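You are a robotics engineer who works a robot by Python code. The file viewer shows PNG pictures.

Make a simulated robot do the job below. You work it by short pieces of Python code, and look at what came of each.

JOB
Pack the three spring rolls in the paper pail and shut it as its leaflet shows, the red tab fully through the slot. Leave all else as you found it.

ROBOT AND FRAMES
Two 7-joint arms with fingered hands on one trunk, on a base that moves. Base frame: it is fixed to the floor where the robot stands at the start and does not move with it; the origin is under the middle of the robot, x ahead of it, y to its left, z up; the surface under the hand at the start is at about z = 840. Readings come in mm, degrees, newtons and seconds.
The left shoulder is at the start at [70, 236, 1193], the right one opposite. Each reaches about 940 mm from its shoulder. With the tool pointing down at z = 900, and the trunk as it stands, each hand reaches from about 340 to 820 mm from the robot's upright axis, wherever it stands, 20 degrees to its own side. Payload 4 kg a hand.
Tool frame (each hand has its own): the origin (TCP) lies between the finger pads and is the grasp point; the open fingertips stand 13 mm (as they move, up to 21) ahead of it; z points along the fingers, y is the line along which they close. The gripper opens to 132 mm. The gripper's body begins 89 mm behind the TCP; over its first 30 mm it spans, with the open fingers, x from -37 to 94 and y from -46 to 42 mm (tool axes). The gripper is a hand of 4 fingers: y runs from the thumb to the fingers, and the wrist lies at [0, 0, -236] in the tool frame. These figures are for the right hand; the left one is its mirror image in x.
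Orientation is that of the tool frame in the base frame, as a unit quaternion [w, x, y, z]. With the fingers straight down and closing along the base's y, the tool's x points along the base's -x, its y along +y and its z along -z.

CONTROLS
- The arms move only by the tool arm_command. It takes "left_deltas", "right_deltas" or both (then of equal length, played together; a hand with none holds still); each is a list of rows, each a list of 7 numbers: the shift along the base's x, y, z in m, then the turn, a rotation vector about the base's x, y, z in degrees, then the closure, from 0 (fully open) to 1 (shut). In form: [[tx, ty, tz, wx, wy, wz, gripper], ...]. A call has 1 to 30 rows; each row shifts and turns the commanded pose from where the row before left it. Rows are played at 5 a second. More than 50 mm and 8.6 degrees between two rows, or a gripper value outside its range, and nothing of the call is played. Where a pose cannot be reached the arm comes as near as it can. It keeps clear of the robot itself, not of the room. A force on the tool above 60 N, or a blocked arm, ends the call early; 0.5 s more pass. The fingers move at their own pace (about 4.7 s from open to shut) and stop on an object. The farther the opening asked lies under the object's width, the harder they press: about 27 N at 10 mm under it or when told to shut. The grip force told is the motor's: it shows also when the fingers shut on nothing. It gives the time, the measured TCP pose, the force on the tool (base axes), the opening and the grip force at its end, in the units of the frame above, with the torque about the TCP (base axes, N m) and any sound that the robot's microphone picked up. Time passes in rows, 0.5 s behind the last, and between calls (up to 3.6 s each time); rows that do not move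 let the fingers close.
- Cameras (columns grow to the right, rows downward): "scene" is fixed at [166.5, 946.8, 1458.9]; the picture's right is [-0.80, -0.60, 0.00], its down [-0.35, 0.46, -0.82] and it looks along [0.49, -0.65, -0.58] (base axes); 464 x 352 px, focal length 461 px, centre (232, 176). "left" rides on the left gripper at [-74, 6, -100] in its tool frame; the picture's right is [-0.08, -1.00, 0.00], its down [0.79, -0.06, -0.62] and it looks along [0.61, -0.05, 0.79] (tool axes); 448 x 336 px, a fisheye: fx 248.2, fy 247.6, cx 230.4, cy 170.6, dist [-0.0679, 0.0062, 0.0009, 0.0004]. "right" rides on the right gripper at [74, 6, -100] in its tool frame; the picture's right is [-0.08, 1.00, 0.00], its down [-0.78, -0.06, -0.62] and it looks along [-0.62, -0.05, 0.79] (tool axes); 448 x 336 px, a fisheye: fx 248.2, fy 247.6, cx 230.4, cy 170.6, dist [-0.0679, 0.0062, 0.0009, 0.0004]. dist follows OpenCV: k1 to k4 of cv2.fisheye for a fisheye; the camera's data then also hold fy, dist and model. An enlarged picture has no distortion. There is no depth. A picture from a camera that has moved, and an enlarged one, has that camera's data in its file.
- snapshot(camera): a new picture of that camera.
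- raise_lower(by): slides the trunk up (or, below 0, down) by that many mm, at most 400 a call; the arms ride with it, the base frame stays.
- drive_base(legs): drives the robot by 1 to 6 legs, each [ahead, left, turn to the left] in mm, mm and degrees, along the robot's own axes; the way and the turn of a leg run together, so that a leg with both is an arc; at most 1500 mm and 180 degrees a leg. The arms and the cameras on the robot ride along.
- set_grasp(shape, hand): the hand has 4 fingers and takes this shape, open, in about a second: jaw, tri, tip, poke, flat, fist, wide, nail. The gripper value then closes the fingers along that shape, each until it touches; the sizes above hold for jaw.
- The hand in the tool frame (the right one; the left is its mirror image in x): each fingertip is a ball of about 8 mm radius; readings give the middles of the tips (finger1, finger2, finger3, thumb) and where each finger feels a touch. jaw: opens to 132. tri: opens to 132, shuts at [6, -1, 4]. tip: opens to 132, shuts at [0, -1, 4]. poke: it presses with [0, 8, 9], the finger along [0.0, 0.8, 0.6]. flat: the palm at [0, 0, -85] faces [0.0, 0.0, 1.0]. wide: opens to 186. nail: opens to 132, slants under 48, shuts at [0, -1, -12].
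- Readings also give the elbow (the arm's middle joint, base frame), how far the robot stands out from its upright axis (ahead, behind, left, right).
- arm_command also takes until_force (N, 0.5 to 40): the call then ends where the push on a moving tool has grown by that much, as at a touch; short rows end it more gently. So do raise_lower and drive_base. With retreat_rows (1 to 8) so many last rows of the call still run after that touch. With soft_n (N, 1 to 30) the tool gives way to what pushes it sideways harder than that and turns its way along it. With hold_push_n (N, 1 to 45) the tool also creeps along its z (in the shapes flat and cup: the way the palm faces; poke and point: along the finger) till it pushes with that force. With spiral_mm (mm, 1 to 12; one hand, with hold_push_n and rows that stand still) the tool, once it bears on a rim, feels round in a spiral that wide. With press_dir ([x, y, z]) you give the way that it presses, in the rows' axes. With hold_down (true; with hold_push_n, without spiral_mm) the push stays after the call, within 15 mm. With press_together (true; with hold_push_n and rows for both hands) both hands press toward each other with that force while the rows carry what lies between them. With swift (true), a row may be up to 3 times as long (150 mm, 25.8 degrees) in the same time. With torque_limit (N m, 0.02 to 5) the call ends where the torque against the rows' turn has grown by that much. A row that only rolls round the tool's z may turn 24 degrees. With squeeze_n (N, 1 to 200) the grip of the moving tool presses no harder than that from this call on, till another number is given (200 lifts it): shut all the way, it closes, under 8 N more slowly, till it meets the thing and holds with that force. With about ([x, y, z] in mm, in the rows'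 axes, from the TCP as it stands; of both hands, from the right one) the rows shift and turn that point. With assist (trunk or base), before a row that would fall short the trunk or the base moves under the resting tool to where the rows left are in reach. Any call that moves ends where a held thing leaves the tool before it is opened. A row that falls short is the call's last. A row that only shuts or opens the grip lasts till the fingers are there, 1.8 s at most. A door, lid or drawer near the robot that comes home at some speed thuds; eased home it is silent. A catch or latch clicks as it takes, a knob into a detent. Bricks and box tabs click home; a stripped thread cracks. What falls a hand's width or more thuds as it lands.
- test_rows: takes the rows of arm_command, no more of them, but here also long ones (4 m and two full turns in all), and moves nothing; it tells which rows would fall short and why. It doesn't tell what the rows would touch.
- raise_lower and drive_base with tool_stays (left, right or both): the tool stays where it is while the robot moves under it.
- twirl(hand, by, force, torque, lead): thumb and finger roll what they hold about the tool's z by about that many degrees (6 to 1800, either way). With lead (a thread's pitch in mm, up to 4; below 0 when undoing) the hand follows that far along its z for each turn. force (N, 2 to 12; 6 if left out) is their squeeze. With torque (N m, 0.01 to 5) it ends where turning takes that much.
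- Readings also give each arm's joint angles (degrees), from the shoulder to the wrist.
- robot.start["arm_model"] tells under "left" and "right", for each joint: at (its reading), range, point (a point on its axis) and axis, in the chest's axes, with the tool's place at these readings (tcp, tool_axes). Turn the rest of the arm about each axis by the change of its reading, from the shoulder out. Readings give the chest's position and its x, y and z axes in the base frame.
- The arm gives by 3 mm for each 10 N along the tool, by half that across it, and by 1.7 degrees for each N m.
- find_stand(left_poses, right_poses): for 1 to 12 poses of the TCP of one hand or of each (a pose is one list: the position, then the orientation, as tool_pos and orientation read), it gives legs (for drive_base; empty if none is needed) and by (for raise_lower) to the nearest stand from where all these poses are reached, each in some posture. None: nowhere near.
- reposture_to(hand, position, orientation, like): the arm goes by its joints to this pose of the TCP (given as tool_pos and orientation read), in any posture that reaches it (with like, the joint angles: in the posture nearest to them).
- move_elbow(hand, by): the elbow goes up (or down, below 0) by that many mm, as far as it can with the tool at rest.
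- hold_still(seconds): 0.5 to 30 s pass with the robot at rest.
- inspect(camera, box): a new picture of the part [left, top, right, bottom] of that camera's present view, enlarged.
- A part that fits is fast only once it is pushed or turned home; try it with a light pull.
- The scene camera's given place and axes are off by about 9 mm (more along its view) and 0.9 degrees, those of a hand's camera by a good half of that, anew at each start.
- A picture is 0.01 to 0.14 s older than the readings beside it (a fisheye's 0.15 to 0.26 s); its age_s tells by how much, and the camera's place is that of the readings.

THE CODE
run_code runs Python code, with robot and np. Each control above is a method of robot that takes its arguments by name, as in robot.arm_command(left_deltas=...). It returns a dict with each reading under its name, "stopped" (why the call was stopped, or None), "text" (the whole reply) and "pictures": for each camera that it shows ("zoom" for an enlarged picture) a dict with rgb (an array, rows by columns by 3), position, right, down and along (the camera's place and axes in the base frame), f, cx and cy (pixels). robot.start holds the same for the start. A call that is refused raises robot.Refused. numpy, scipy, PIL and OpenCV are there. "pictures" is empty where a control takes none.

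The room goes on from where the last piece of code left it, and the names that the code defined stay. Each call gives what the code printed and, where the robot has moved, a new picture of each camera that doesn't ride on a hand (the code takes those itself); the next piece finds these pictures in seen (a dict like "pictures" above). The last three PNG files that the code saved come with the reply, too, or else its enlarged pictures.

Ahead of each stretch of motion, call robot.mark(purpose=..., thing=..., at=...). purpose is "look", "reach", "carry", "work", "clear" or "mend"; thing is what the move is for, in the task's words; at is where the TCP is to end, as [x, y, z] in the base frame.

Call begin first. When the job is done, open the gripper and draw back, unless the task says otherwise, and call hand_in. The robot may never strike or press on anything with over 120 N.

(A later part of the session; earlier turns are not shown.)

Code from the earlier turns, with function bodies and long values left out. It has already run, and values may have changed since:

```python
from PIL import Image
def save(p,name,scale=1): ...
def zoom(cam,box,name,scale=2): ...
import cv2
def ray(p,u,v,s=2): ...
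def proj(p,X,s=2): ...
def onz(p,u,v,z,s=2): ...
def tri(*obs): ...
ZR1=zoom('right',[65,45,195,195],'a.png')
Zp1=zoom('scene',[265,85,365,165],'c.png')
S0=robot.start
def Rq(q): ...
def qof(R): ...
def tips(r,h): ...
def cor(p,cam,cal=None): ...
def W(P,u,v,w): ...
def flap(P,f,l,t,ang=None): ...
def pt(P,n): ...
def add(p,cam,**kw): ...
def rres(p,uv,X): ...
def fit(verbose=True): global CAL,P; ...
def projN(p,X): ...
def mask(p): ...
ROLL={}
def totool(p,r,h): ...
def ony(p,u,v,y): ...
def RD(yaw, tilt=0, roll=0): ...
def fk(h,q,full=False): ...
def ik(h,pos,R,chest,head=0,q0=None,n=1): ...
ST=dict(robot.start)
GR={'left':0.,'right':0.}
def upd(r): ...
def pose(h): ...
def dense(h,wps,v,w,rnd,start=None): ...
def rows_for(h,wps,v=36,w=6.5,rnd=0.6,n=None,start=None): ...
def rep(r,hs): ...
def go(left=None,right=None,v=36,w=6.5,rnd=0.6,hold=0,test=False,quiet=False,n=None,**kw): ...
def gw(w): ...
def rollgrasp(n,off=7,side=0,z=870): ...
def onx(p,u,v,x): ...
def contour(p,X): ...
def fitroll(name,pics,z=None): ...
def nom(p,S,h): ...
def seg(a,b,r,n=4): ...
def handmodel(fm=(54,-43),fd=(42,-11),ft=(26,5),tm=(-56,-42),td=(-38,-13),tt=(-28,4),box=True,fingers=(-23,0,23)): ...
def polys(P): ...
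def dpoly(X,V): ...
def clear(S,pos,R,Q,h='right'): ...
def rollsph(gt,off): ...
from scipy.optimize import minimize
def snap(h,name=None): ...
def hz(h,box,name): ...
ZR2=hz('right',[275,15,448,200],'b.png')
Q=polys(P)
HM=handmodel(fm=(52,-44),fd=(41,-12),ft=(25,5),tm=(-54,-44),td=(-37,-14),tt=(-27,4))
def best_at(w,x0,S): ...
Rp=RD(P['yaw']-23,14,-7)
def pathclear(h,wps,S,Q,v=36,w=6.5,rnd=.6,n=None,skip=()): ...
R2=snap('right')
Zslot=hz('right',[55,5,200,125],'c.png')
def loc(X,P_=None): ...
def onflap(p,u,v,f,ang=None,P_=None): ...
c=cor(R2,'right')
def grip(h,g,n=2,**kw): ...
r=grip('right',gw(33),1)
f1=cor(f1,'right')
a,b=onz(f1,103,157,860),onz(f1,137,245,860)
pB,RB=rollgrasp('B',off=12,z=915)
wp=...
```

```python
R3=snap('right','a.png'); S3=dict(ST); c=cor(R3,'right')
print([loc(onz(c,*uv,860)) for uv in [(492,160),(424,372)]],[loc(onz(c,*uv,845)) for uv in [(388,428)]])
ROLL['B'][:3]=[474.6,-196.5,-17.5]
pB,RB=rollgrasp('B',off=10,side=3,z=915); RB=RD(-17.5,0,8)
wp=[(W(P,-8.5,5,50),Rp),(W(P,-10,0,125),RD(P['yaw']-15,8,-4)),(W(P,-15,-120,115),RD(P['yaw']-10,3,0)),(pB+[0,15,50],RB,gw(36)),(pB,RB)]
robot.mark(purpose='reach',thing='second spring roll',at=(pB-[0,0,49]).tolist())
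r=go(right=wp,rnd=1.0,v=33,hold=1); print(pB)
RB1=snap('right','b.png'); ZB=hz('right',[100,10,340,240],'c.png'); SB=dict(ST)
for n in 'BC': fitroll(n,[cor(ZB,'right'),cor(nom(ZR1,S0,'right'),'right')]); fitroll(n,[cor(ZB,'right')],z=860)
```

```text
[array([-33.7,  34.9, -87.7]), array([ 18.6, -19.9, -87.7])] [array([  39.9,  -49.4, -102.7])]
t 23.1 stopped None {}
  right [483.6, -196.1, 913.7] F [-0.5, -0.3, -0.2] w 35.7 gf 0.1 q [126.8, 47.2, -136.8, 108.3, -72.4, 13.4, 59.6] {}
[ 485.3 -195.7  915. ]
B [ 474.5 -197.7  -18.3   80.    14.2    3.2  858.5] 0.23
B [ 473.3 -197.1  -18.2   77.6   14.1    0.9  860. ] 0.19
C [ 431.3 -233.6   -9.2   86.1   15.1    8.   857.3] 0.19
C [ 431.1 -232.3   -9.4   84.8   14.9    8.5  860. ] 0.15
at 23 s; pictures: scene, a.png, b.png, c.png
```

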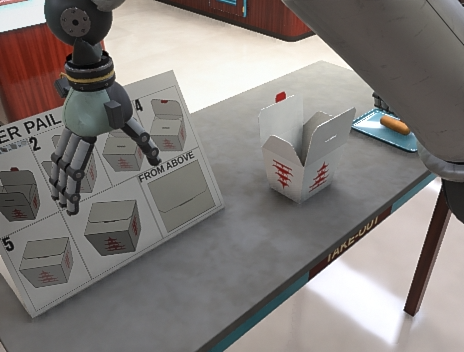

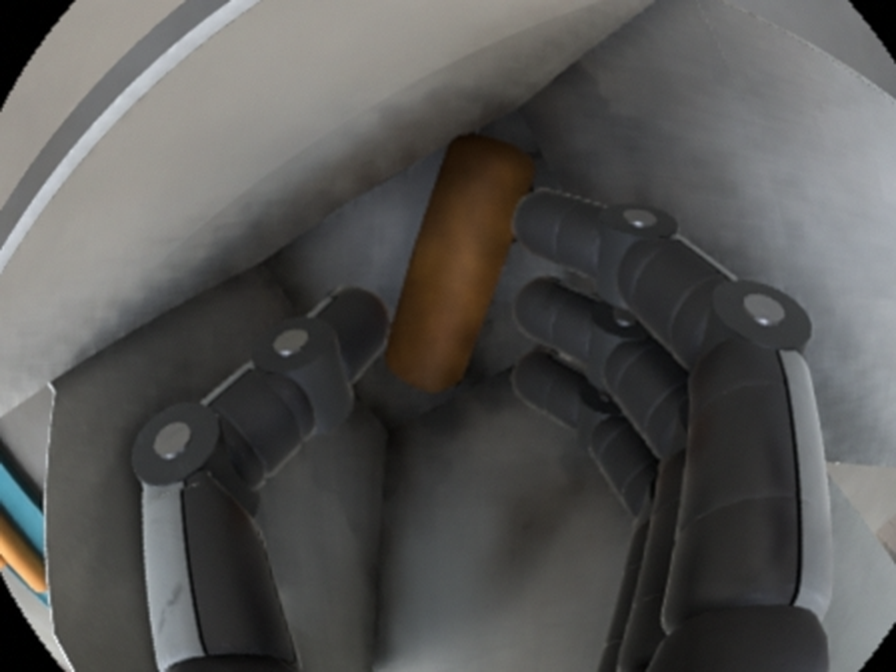

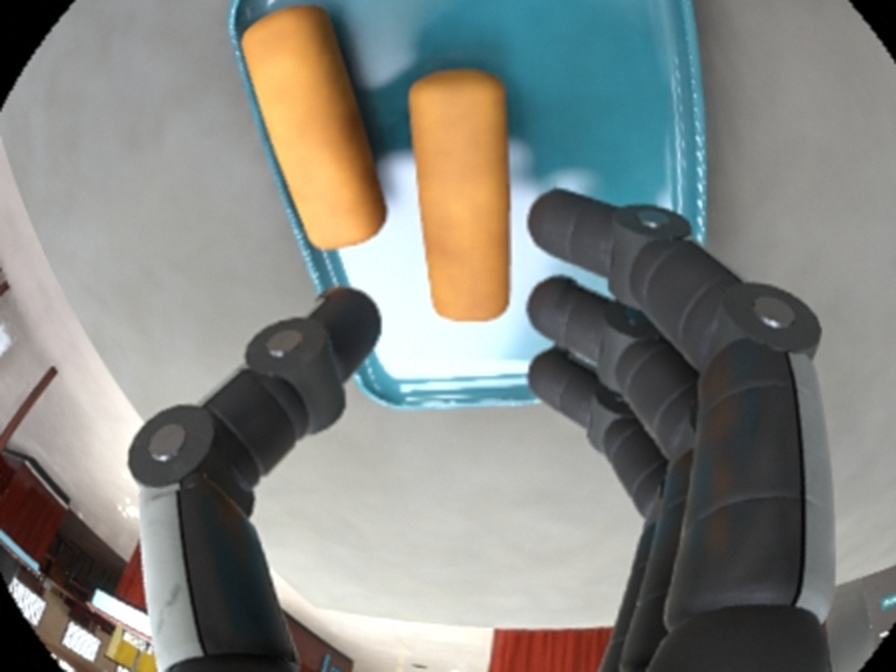

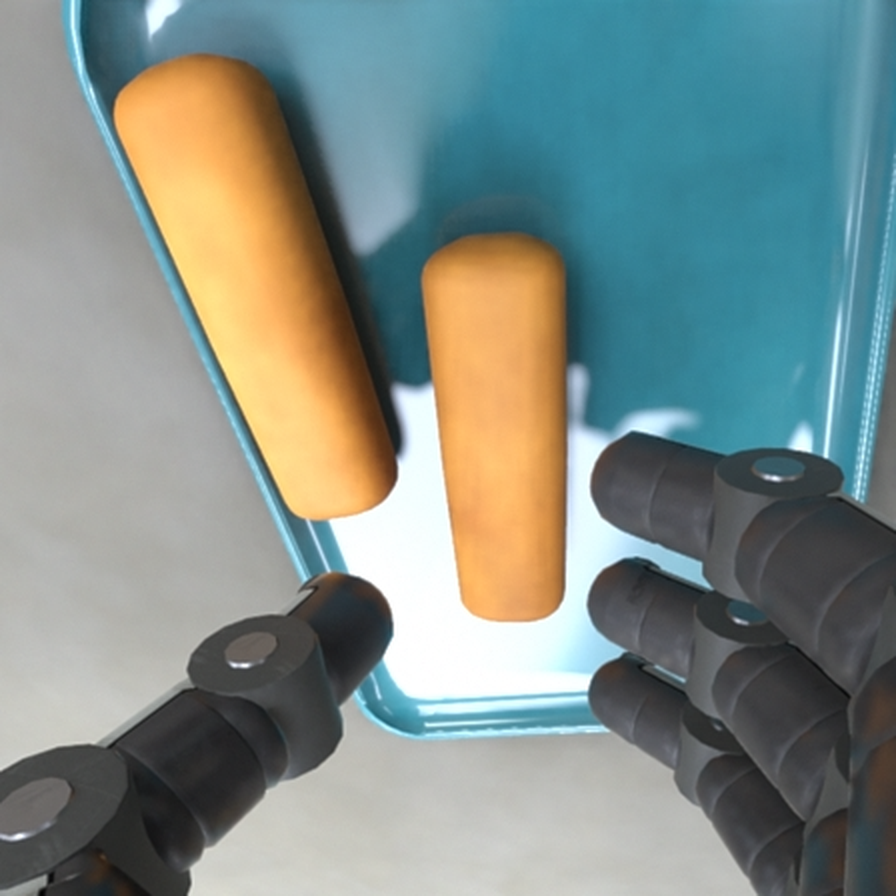

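```python
ROLL['B'][:3]=[474.3,-197.2,-18.0]
pB,_=rollgrasp('B',off=10,side=3,z=867.5); RB=RD(-18,0,8)
r=go(right=[(pB,RB)],v=10,until_force=4)
if r['stopped'] is None:
    r=upd(robot.arm_command(right_deltas=[[0,0,0,0,0,0,1.0]]*2,squeeze_n=5)); GR['right']=1.0; rep(r,['right'])
snap('right','a.png');
```

```text
t 25.6 stopped None {}
  right [485.8, -197.8, 868.1] F [-0.1, 0.2, 1.3] w 35.7 gf 0.1 q [118.7, 47.8, -134.2, 106.3, -70.9, 8.1, 60.0] {}
t 27.1 stopped None {}
  right [485.8, -197.6, 868.1] F [-0.1, 0.2, 0.3] w 24.6 gf 5.0 q [118.7, 47.8, -134.2, 106.3, -70.9, 8.0, 60.0] {'right_mean force': [0.12, 0.25, 0.15], 'right_touch': [[23.5, 12.7, 6.1], [-0.1, 13.5, 5.6], [-23.3, 13.4, 5.9], [-0.6, -14.0, 4.1]]}
at 27 s; pictures: scene, a.png
```

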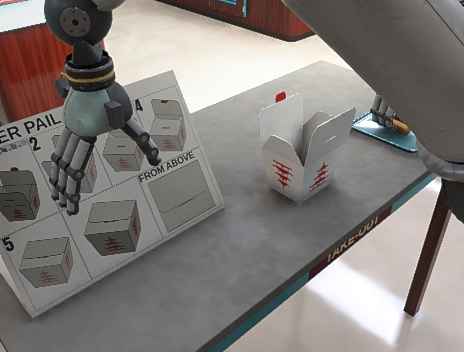

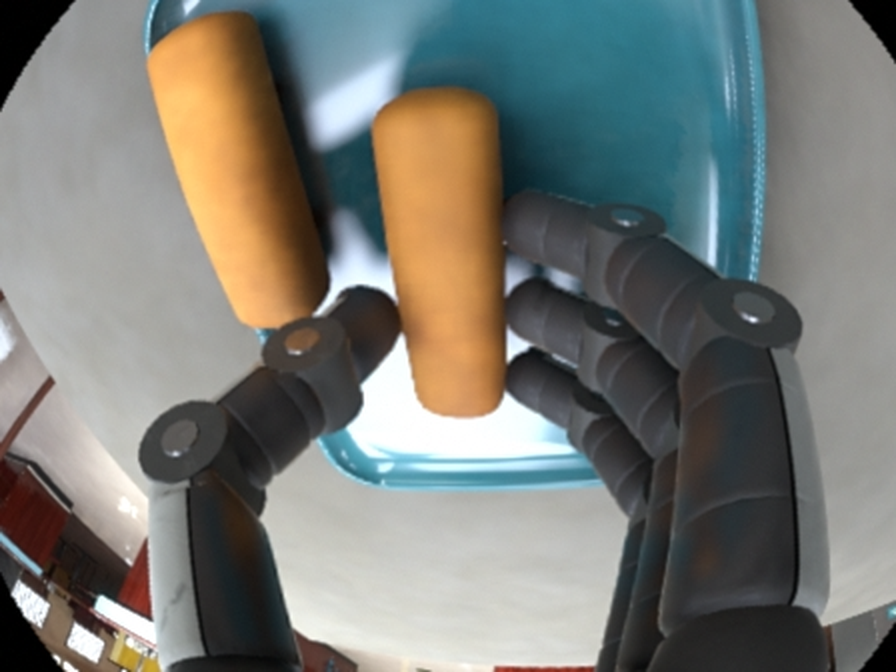

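```python
def overlay(p,cam,name,P_=None,keys=None,extra=()):
    c=cor(p,cam); im=cv2.resize(p['rgb'],None,fx=2,fy=2,interpolation=cv2.INTER_CUBIC)
    for k,V in polys(P_ or P).items():
        if keys and k not in keys: continue
        for X in V:
            uv=proj(c,X)
            if np.abs(uv).max()<3000: cv2.circle(im,tuple(int(round(a)) for a in uv),2,(0,255,0),-1)
    for X in extra: cv2.circle(im,tuple(int(round(a)) for a in proj(c,X)),2,(0,128,255),-1)
    Image.fromarray(im).save(name)
Zs3=zoom('scene',[235,85,375,205],'a.png'); overlay(Zs3,'scene','a.png')
S=np.r_[HM,rollsph(0,11.5)]
for w in (-22,-30,-36):
    for x0 in ([0,5,-20,9,-7],[0,5,-32,9,-10],[-3,-8,25,9,0]): print(w,best_at(w,x0,S))
```

```text
-22 [  3.9  -1.  -14.9   5.4  -4.    2.8]
-22 [  0.8   5.9 -22.    7.4  -8.9   1.5]
-22 [ 0.3 -8.7 30.9  8.   2.2  4.7]
-30 [  3.4   5.2 -16.    6.1  -6.    1.4]
-30 [  0.7   6.6 -22.    7.4  -8.9   0.4]
-30 [ 0.2 -9.1 30.8  8.   2.1  3.5]
-36 [  1.4   5.  -18.1   9.   -8.5  -0.5]
-36 [ -6.9  12.4 -40.7  11.8 -13.   -0.2]
-36 [ -0.8 -10.3  30.   11.3   5.9   2. ]
at 27 s; pictures: a.png
```

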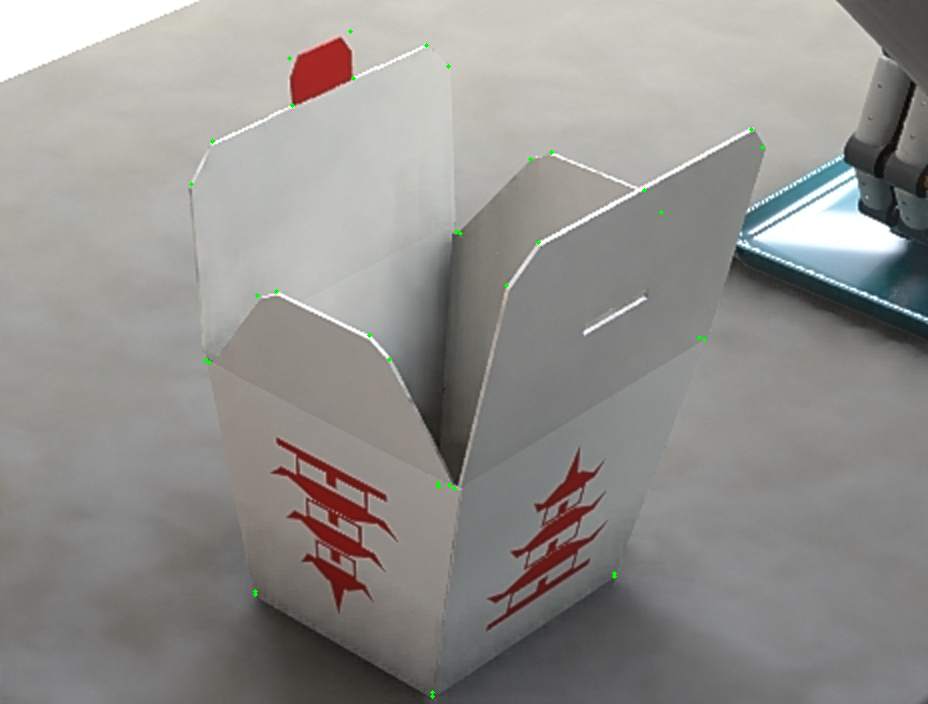

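```python
Rp2=RD(P['yaw']-40,11.5,-12); u2,v2=-7,11.5
p,R=pose('right')
wp=[(p+[0,5,45],R),(W(P,-15,-150,125),RD(P['yaw']-22,4,0)),(W(P,u2,v2-3,130),RD(P['yaw']-36,10,-9)),(W(P,u2,v2,60),Rp2),(W(P,u2,v2,-8),Rp2)]
print(pathclear('right',wp,S,Q,v=33,rnd=1.0))
t=go(right=wp,rnd=1.0,v=33,test=True)
if 'every row' in t['text']:
    robot.mark(purpose='carry',thing='second spring roll',at=W(P,u2,v2,-32).tolist())
    r=go(right=wp,rnd=1.0,v=33)
    if r['stopped'] is None:
        r=upd(robot.arm_command(right_deltas=[[0,0,-0.006,0,0,0,1.0]]*4,until_force=3)); rep(r,['right']); print(loc(r['right_tool_pos']))
snap('right','a.png'); zoom('scene',[225,45,385,205],'b.png');
```

```text
[('wR', 228), ('wR', 226), ('fR', 221), ('fR', 215), ('fR', 205), ('fR', 194), ('fR', 180), ('fR', 167), ('fR', 154), ('fR', 141), ('fR', 130), ('fR', 120), ('fR', 111), ('fR', 104), ('fR', 96), ('fR', 88), ('fR', 83), ('fN', 79), ('fN', 73), ('fN', 65), ('fN', 54), ('fN', 45), ('fN', 35), ('fN', 28), ('fN', 26), ('fN', 28), ('fN', 29), ('fN', 31), ('fN', 29), ('fN', 27), ('fN', 21), ('fN', 18), ('fN', 16), ('fN', 14), ('fN', 11), ('fN', 9), ('fN', 7), ('fN', 5), ('wN', 4), ('wN', 3)]
20 rows: every row is in reach
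right fingertips at the last pose, as now bent (base frame): [[555.0, 207.0, 944.0], [570.0, 190.0, 940.0], [584.0, 172.0, 935.0], [537.0, 165.0, 933.0]]
t 31.5 stopped None {}
  right [554.5, 176.3, 941.8] F [-0.1, 0.4, 0.1] w 24.3 gf 5.1 q [111.7, 19.9, -109.6, 103.8, -56.4, 19.0, 129.5] {'right_touch': [[23.4, 12.5, 5.6], [0.2, 12.3, 5.5], [-22.9, 12.0, 5.5], [0.3, -14.1, 5.6]]}
t 32.9 stopped None {}
  right [554.2, 177.1, 915.2] F [-1.1, -0.3, -0.3] w 24.3 gf 5.3 q [109.7, 19.5, -111.5, 103.6, -54.4, 16.6, 128.9] {'right_touch': [[23.2, 12.1, 6.5], [-0.2, 12.7, 5.6], [-22.8, 12.2, 6.2], [-0.3, -14.5, 5.2]]}
[ -6.8  12.5 -32.5]
at 33 s; pictures: scene, a.png, b.png
```

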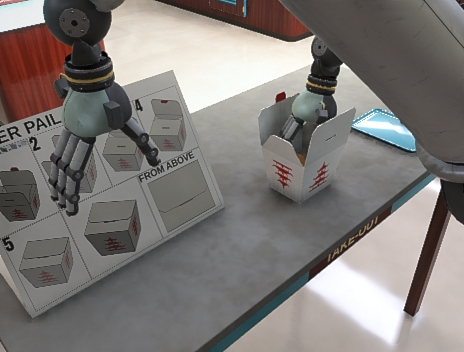

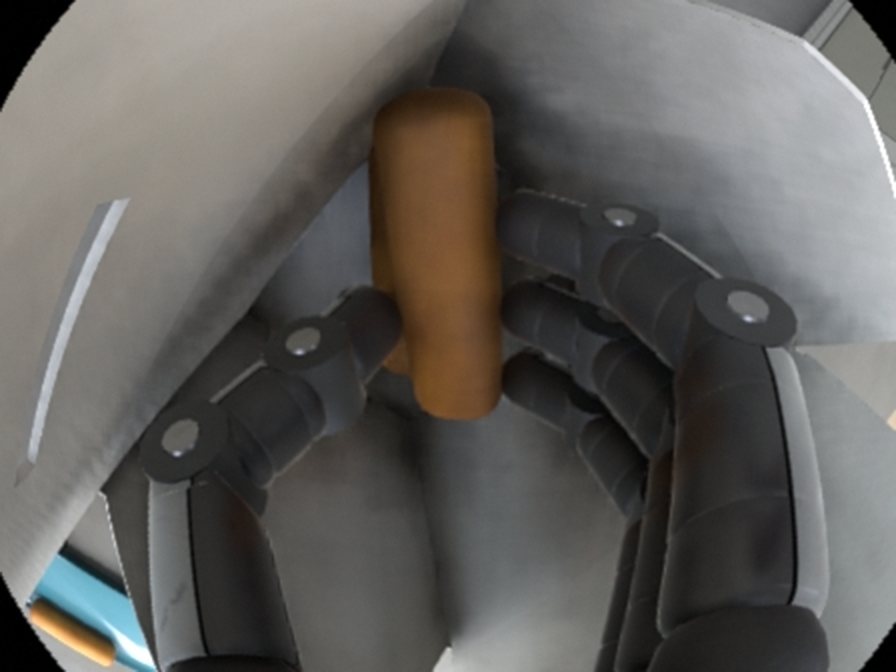

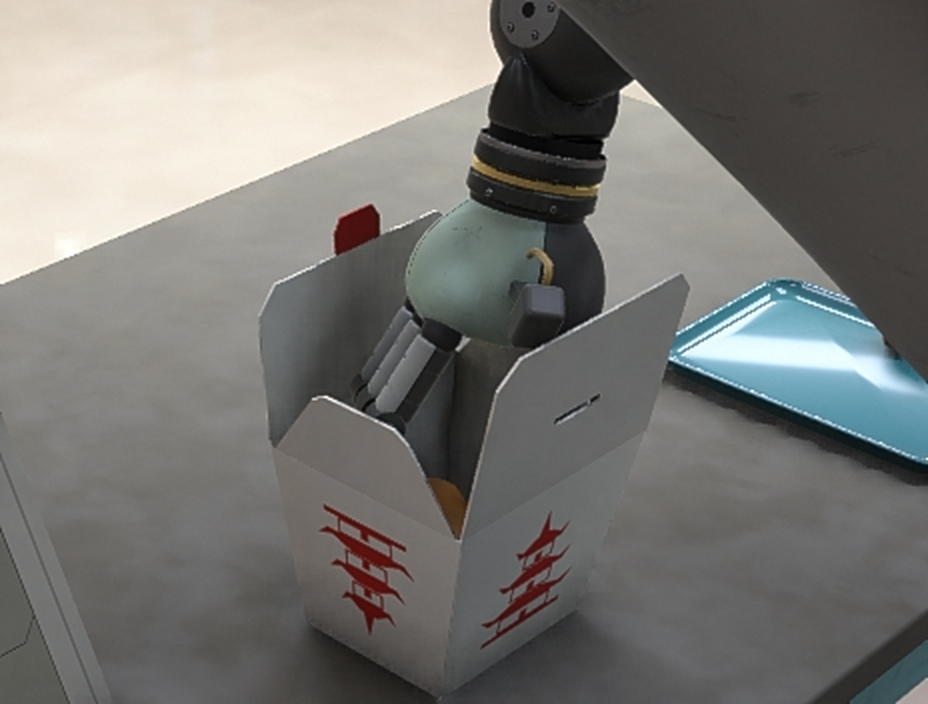

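```python
robot.mark(purpose='clear',thing='second spring roll',at=W(P,u2,v2,130).tolist())
def extra(r): return [l for l in r['text'].split('\n') if not l.startswith(('left','right','chest','trunk','robot','stands','time'))]
r=grip('right',gw(33),1); print(extra(r))
R4=snap('right','a.png')
ROLL['C'][:3]=[431.2,-232.8,-9.2]
pC,_=rollgrasp('C',off=-4,side=0,z=912); RC=RD(-9.2,0,8)
wp=[(W(P,u2,v2,50),Rp2),(W(P,-10,0,125),RD(P['yaw']-28,8,-7)),(W(P,-20,-120,115),RD(P['yaw']-12,3,0)),(pC+[5,15,50],RC,gw(37)),(pC,RC)]
print(pathclear('right',wp,HM,Q,v=33,rnd=1.0)[:20])
t=go(right=wp,rnd=1.0,v=33,test=True)
if 'every row' in t['text'] and 'right_touch' not in r:
    robot.mark(purpose='reach',thing='third spring roll',at=(pC-[0,0,44]).tolist())
    r=go(right=wp,rnd=1.0,v=33,hold=1); print(pC)
    ZC=hz('right',[100,30,340,260],'b.png'); fitroll('C',[cor(ZC,'right')],z=860)
```

```text
t 34.0 stopped None {}
  right [554.2, 177.0, 915.6] F [-0.4, 0.2, 0.3] w 32.6 gf 0.1 q [109.7, 19.5, -111.5, 103.6, -54.4, 16.6, 128.9] {'right_mean force': [0.04, 0.13, -0.09]}
[]
[('fF', 1), ('fF', 2), ('fF', 4), ('fF', 6), ('fF', 8), ('tab', 11), ('tab', 14), ('fN', 21), ('tab', 28), ('tab', 34), ('tab', 39), ('fN', 43), ('fN', 43), ('fN', 45), ('fN', 42), ('fN', 39), ('fN', 36), ('fN', 36), ('fN', 39), ('fN', 45)]
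21 rows: every row is in reach
right fingertips at the last pose, as now bent (base frame): [[408.0, -205.0, 905.0], [431.0, -209.0, 905.0], [454.0, -213.0, 905.0], [423.0, -258.0, 913.0]]
t 39.5 stopped None {}
  right [426.3, -231.5, 913.8] F [-0.3, 0.1, -0.7] w 36.8 gf 0.0 q [135.9, 57.9, -144.4, 117.4, -73.8, 8.7, 48.6] {}
[ 427.4 -231.2  912. ]
C [ 393.5 -227.5  -12.6  151.7   14.1   -0.5  860. ] 0.17
at 40 s; pictures: scene, a.png, b.png
```

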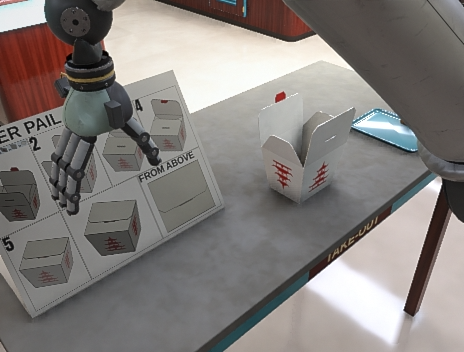

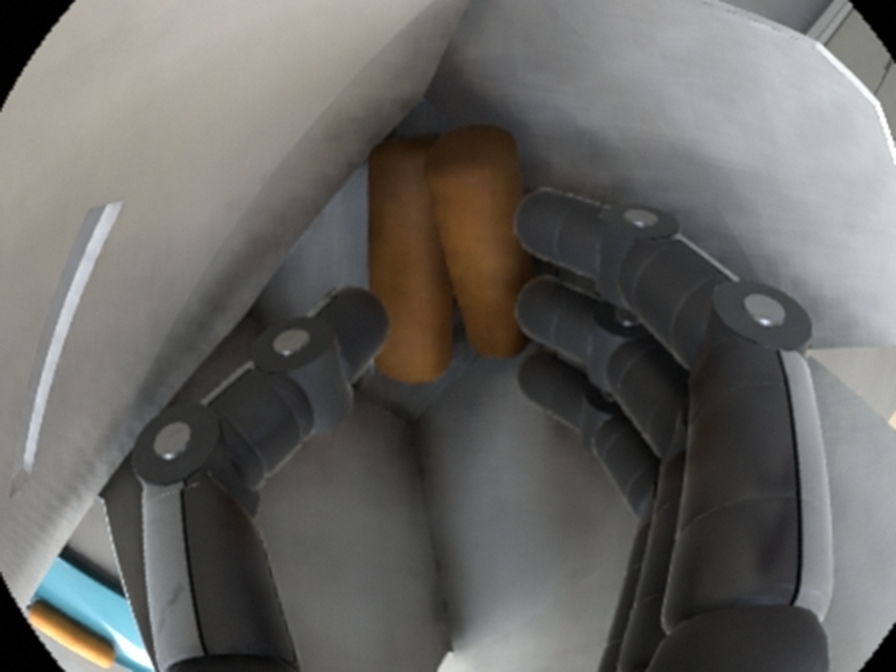

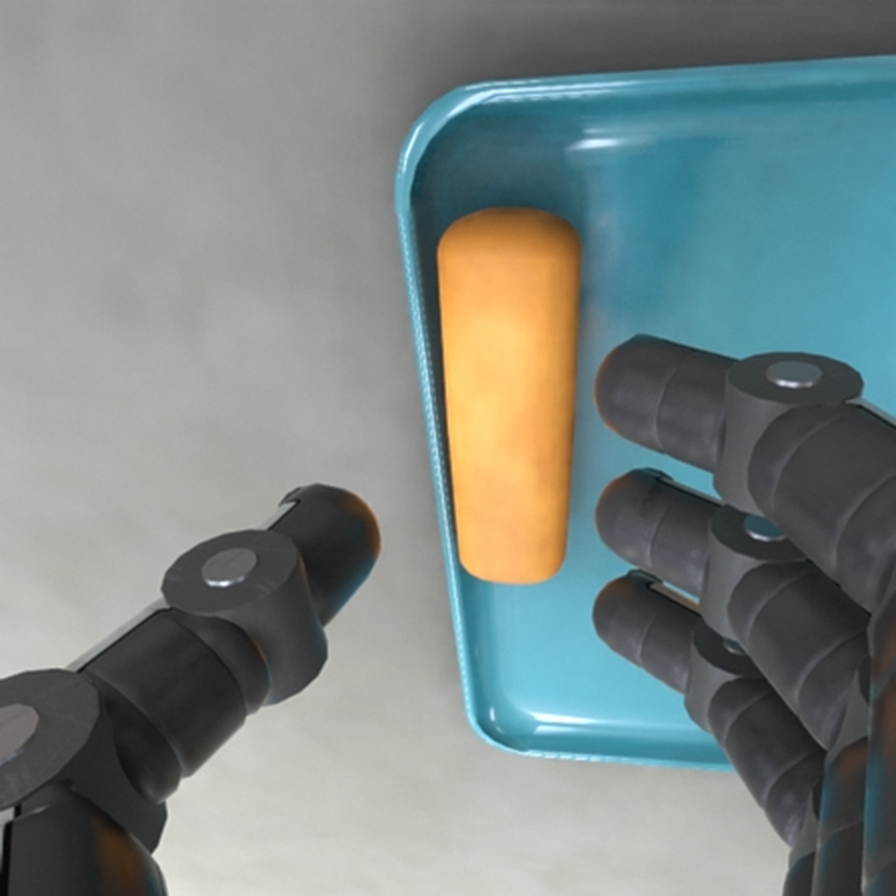

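```python
c=cor(ZC,'right'); a,b=onz(c,509,240,860),onz(c,513,560,860); m=(a+b)/2; an=np.degrees(np.arctan2(*(b-a)[[1,0]])); print(a,b,m,an)
assert np.linalg.norm(m[:2]-ROLL['C'][:2])<8
ROLL['C'][:3]=[m[0],m[1],an]
pC,_=rollgrasp('C',off=-4,side=0,z=868); RC=RD(an,0,8)
r=go(right=[(pC+[0,0,22],RC),(pC,RC)],v=10,until_force=4)
if r['stopped'] is None:
    r=upd(robot.arm_command(right_deltas=[[0,0,0,0,0,0,1.0]]*2,squeeze_n=5)); GR['right']=1.0; rep(r,['right'])
snap('right','a.png');
```

```text
[ 393.  -227.3  860. ] [ 471.2 -244.6  860. ] [ 432.1 -235.9  860. ] -12.43917921991741
t 41.9 stopped None {}
  right [428.9, -234.1, 867.2] F [0.8, -0.8, -1.0] w 36.8 gf 0.1 q [124.3, 59.4, -138.2, 114.6, -73.7, 3.0, 50.9] {}
t 43.3 stopped None {}
  right [429.0, -234.1, 867.2] F [-0.3, 0.6, -0.6] w 25.0 gf 5.1 q [124.4, 59.4, -138.2, 114.5, -73.6, 3.0, 50.9] {'right_mean force': [-0.12, 0.15, 0.09], 'right_touch': [[23.2, 13.1, 5.3], [-0.1, 13.1, 6.3], [-23.2, 13.3, 5.5], [-0.6, -14.0, 4.2]]}
at 43 s; pictures: scene, a.png
```

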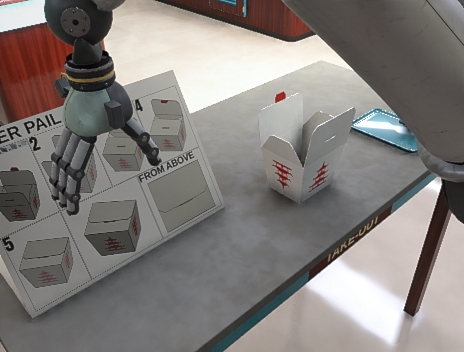

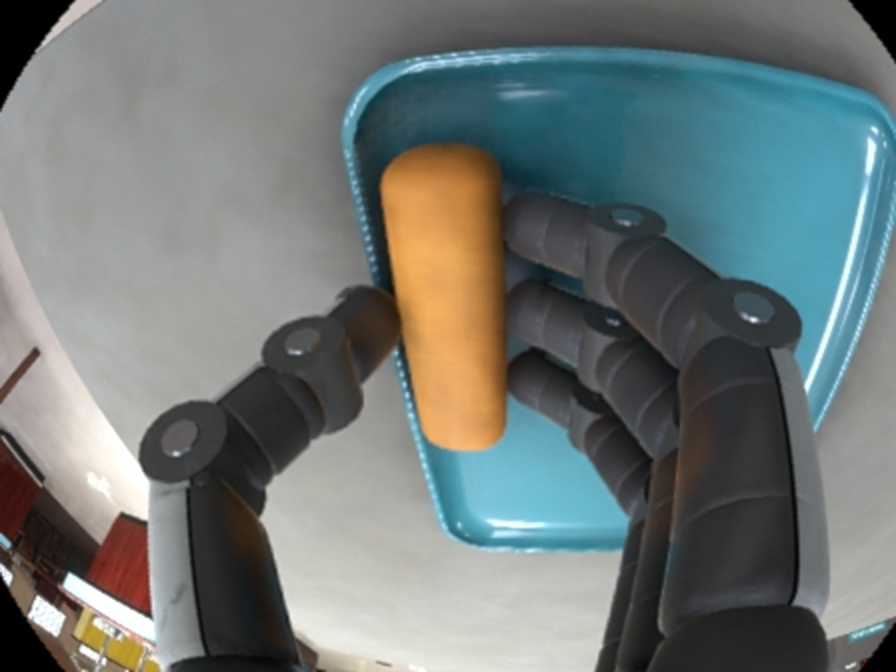

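```python
S=np.r_[HM,rollsph(0,-3)]
def con(x): return np.array(list(clear(S,W(P,x[0],-1,-34),RD(P['yaw']+x[1],x[2],x[3]),Q).values()))-x[4]
s=minimize(lambda x:-x[4],[-10,-25,14,0,0],constraints={'type':'ineq','fun':con},bounds=[(-20,0),(-35,-18),(8,20),(-8,8),(-20,20)],method='SLSQP'); print(s.x)
u3,v3=s.x[0],-1; Rp3=RD(P['yaw']+s.x[1],s.x[2],s.x[3])
p,R=pose('right')
wp=[(p+[0,5,45],R),(W(P,-20,-160,122),RD(P['yaw']-12,4,2)),(W(P,u3,v3-3,130),RD(P['yaw']+s.x[1]+3,11,s.x[3])),(W(P,u3,v3,60),Rp3),(W(P,u3,v3,-10),Rp3)]
pc=pathclear('right',wp,S,Q,v=33,rnd=1.0); print(pc[15:])
t=go(right=wp,rnd=1.0,v=33,test=True)
if 'every row' in t['text'] and s.x[4]>-1 and min(c for _,c in pc)>1:
    robot.mark(purpose='carry',thing='third spring roll',at=W(P,u3,v3,-34).tolist())
    r=go(right=wp,rnd=1.0,v=33)
    if r['stopped'] is None:
        r=upd(robot.arm_command(right_deltas=[[0,0,-0.006,0,0,0,1.0]]*4,until_force=3)); rep(r,['right']); print(loc(r['right_tool_pos']))
snap('right','a.png'); zoom('scene',[225,45,385,205],'b.png');
```

```text
[ -8.6 -22.7  10.7  -0.7   3.6]
[('fN', 114), ('fN', 104), ('fN', 95), ('fN', 89), ('fN', 80), ('fN', 72), ('fN', 67), ('fN', 60), ('fN', 53), ('fN', 47), ('fN', 41), ('fN', 33), ('fN', 30), ('fN', 32), ('fN', 34), ('fN', 32), ('fN', 30), ('fN', 25), ('fN', 22), ('fN', 20), ('fN', 18), ('fN', 15), ('fF', 13), ('fN', 11), ('fR', 8), ('fR', 7), ('fR', 6)]
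21 rows: every row is in reach
right fingertips at the last pose, as now bent (base frame): [[541.0, 193.0, 937.0], [560.0, 181.0, 933.0], [579.0, 169.0, 929.0], [537.0, 146.0, 934.0]]
t 48.5 stopped None {}
  right [551.0, 165.3, 937.6] F [-0.4, -0.2, 0.2] w 24.6 gf 5.0 q [114.6, 8.7, -115.3, 90.9, -63.9, 34.1, 106.6] {'right_touch': [[23.9, 12.5, 5.0], [0.1, 12.0, 6.7], [-23.0, 11.6, 5.9], [0.6, -14.1, 3.8]]}
t 50.1 stopped None {}
  right [550.9, 165.7, 914.0] F [-0.1, -0.1, -0.6] w 24.6 gf 4.9 q [112.1, 8.7, -115.9, 91.2, -62.8, 31.4, 106.9] {'right_touch': [[23.6, 11.6, 5.9], [-0.3, 12.3, 6.0], [-22.9, 12.4, 6.1], [-0.1, -13.9, 3.9]]}
[ -7.9   0.7 -33.7]
at 50 s; pictures: scene, a.png, b.png
```

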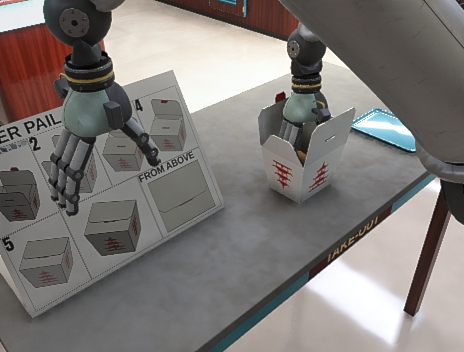

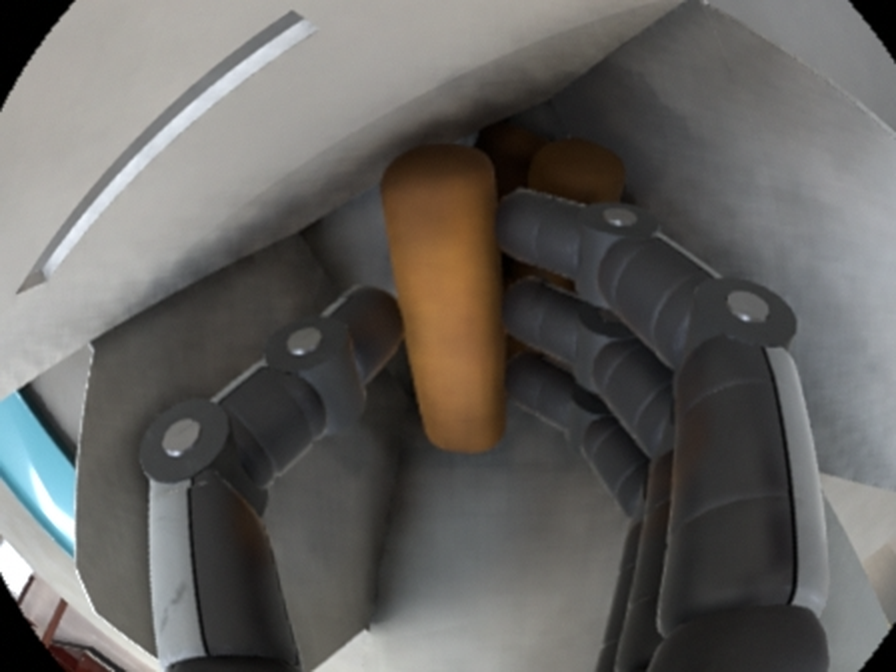

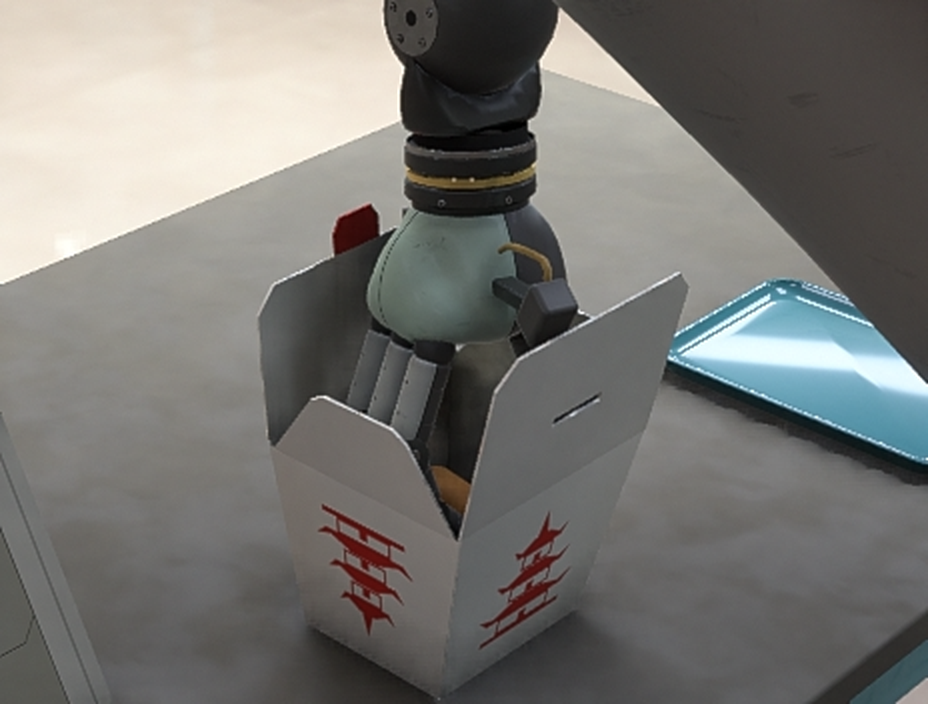

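```python
robot.mark(purpose='clear',thing='third spring roll',at=W(P,u3,v3,60).tolist())
r=grip('right',gw(33),1); print(extra(r))
R5=snap('right','a.png'); S5=dict(ST)
Z5=hz('right',[0,0,200,200],'b.png')
```

```text
t 51.4 stopped None {}
  right [551.0, 165.7, 914.2] F [0.6, -0.1, -1.1] w 32.5 gf 0.1 q [112.1, 8.7, -115.9, 91.2, -62.9, 31.4, 106.9] {'right_mean force': [-0.07, -0.01, -0.28]}
[]
at 51 s; pictures: scene, a.png, b.png
```

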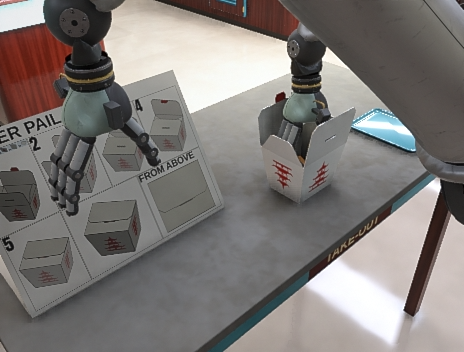

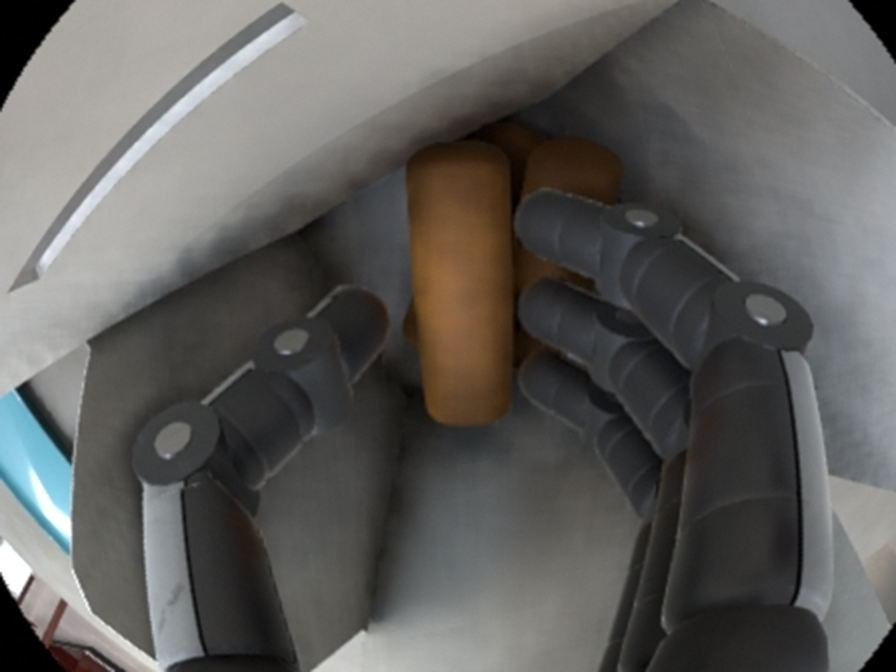

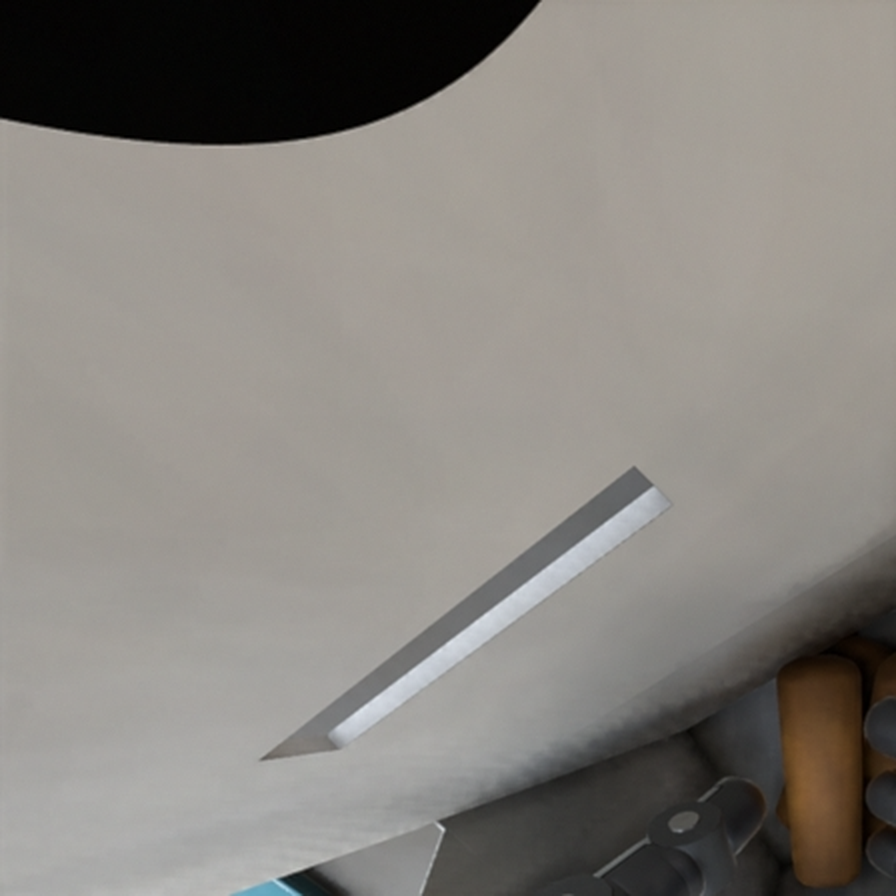

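```python
c2=cor(Zslot,'right'); c5=cor(Z5,'right')
for a,b in [((346,713),(259,760)),((398,716),(342,747)),((791,418),(635,466)),((803,446),(673,506))]:
    X,e=tri((c2,*a),(c5,*b)); print(loc(X),e,onflap(c5,*b,'N'))
print('rNR',loc(tri((cor(R2,'right'),124,312),(cor(R5,'right'),88,343))[0]),'rFR',loc(tri((cor(R2,'right'),360,578),(cor(R5,'right'),367,630))[0]))
c=cor(Zp1,'scene'); print([onflap(c,*uv,'N') for uv in [(551,502),(647,446),(651,430),(739,505),(372,700),(806,192),(485,365)]])
print([onflap(c,*uv,'F') for uv in [(320,68),(208,117),(190,54),(358,346),(200,412)]])
```

```text
[-62.2 -11.5  47.6] [0.3, 0.3] [ 42.1 -20.5]
[-61.6 -11.5  43.1] [0.2, 0.2] [ 36.9 -19.9]
[-63.2  19.7  44.9] [0.1, 0.1] [42.5 19.1]
[-62.8  19.5  39. ] [0.0, 0.0] [37.1 19. ]
rNR [-55.7 -55.8   6.6] rFR [ 42.9 -54.    7.9]
[array([39.9, 15.9]), array([ 40.4, -19.3]), array([ 45. , -19.1]), array([  0.5, -71.6]), array([ 8.3, 68.7]), array([ 94.9, -57.1]), array([94. , 57.5])]
[array([ 79.3, -57.7]), array([ 79.6, -16. ]), array([ 97.1, -10.9]), array([  1. , -67.9]), array([ 5. , -6.9])]
at 51 s; pictures: none, as the robot has not moved
```

```python
Rs=RD(P['yaw'],7,0)
wp=[(W(P,-8,0,10),Rp3),(W(P,-5,0,72),Rs)]
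print(pathclear('right',wp,HM,Q,v=22,w=5))
robot.mark(purpose='reach',thing='side flaps of the pail',at=W(P,-5,0,30).tolist())
r=go(right=wp,v=22,w=5)
r=upd(robot.set_grasp(shape='wide',hand='right')); GR['right']=0.; rep(r,['right']); print(r['right_fingertips'],[loc(X) for X in tips(ST,'right')])
R6=snap('right','a.png'); S6=dict(ST); overlay(R6,'right','a.png'); Zs6=zoom('scene',[205,25,385,205],'b.png');
```

```text
[('fF', 3), ('fF', 4), ('fF', 5), ('fF', 6), ('fF', 8), ('fF', 9), ('fF', 11), ('fF', 14), ('fF', 16), ('fF', 18), ('fF', 21), ('fF', 23), ('fF', 26), ('fF', 30), ('fN', 30), ('fN', 31), ('fN', 31), ('fN', 31)]
t 53.8 stopped None {}
  right [553.0, 162.7, 1021.1] F [-0.3, 0.6, 0.2] w 32.9 gf 0.1 q [126.7, 4.1, -117.1, 89.0, -67.7, 43.8, 83.1] {}
t 54.7 stopped None {}
  right [552.8, 162.8, 1020.9] F [0.0, -0.4, 0.0] w 148.3 gf 0.1 q [126.6, 4.1, -117.1, 89.0, -67.7, 43.8, 83.2] {}
[[23.6, 97.4, -8.2], [0.0, 96.2, -7.7], [-23.3, 99.0, -9.7], [0.5, -95.9, -10.7]] [array([-28.1,  95.6,  84.1]), array([-4.8, 94.4, 80.7]), array([18.6, 97.3, 79.7]), array([ -4.4, -97.7,  84. ])]
at 55 s; pictures: scene, a.png, b.png
```

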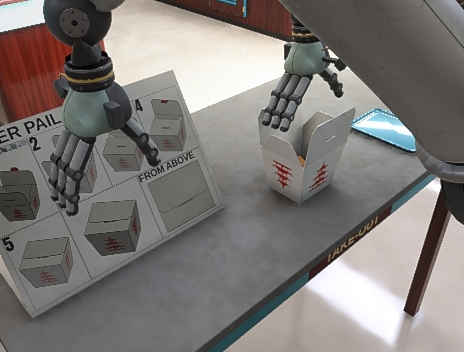

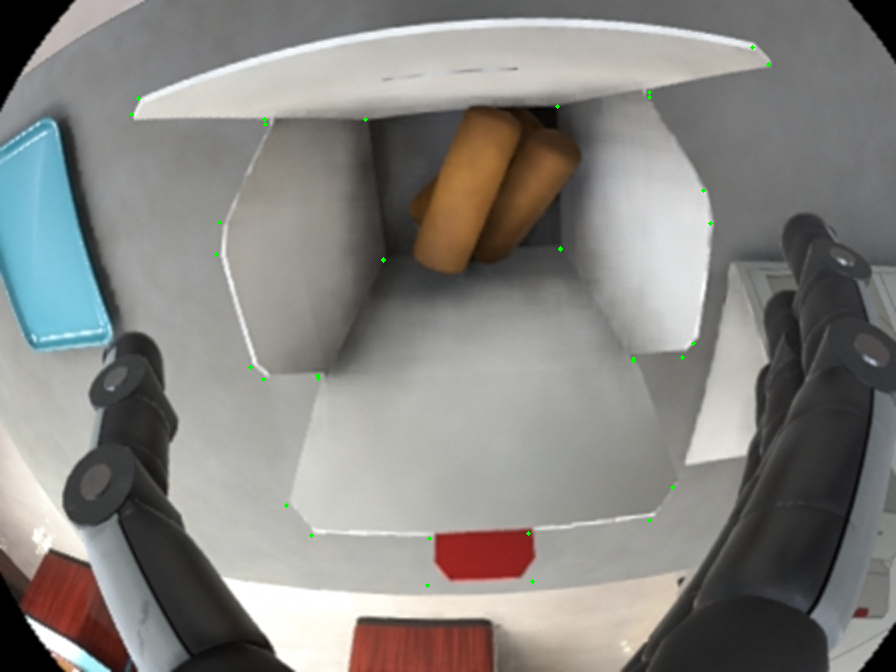

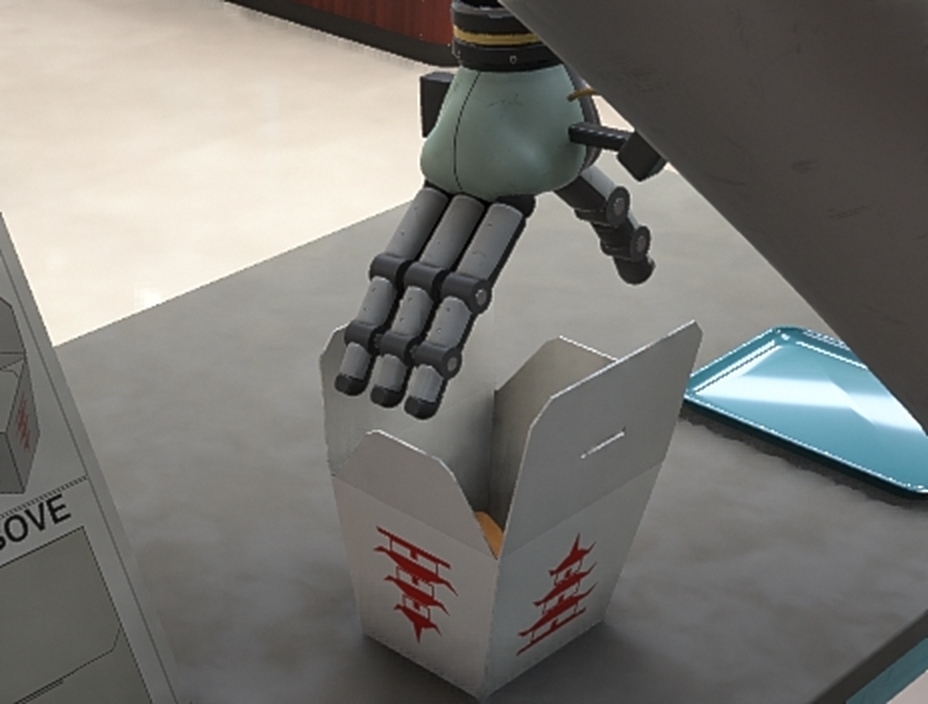

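```python
robot.mark(purpose='work',thing='side flaps of the pail',at=W(P,-5,0,-8).tolist())
gv=lambda half:1-(2*half-18)/186
plan=[(-8,99),(-15,96),(-13,93),(-5,89),(0,85),(2,81),(3,77),(2,73),(1,69),(0,65),(-1,61),(-1,57),(-2,53),(-2,49),(-3,45),(-3,41)]
rows=[[0,0,dz/1000,0,0,0,gv(h)] for dz,h in plan]; rows[0][1]=0.001
r=upd(robot.arm_command(right_deltas=rows)); GR['right']=rows[-1][6]; rep(r,['right']); print(extra(r),r['right_fingertips'],[loc(X) for X in tips(ST,'right')])
R7=snap('right','a.png'); overlay(R7,'right','a.png'); Zs7=zoom('scene',[205,25,385,205],'b.png');
```

```text
t 60.4 stopped None {}
  right [552.9, 162.7, 975.1] F [0.8, 0.5, 2.0] w 135.4 gf 5.0 q [122.4, 4.0, -118.6, 90.6, -64.2, 39.0, 85.6] {'right_touch': [None, [0.1, 63.0, -15.4], [-23.2, 62.8, -18.1], [-1.1, -61.3, -16.0]]}
[] [[22.8, 73.9, 4.3], [-0.1, 74.7, 3.5], [-23.2, 76.3, 3.5], [0.2, -75.4, 2.4]] [array([-28.7,  72. ,  25.8]), array([-5.9, 72.8, 23.8]), array([17. , 74.5, 20.9]), array([ -5.7, -77.3,  25.1])]
at 61 s; pictures: scene, a.png, b.png
```

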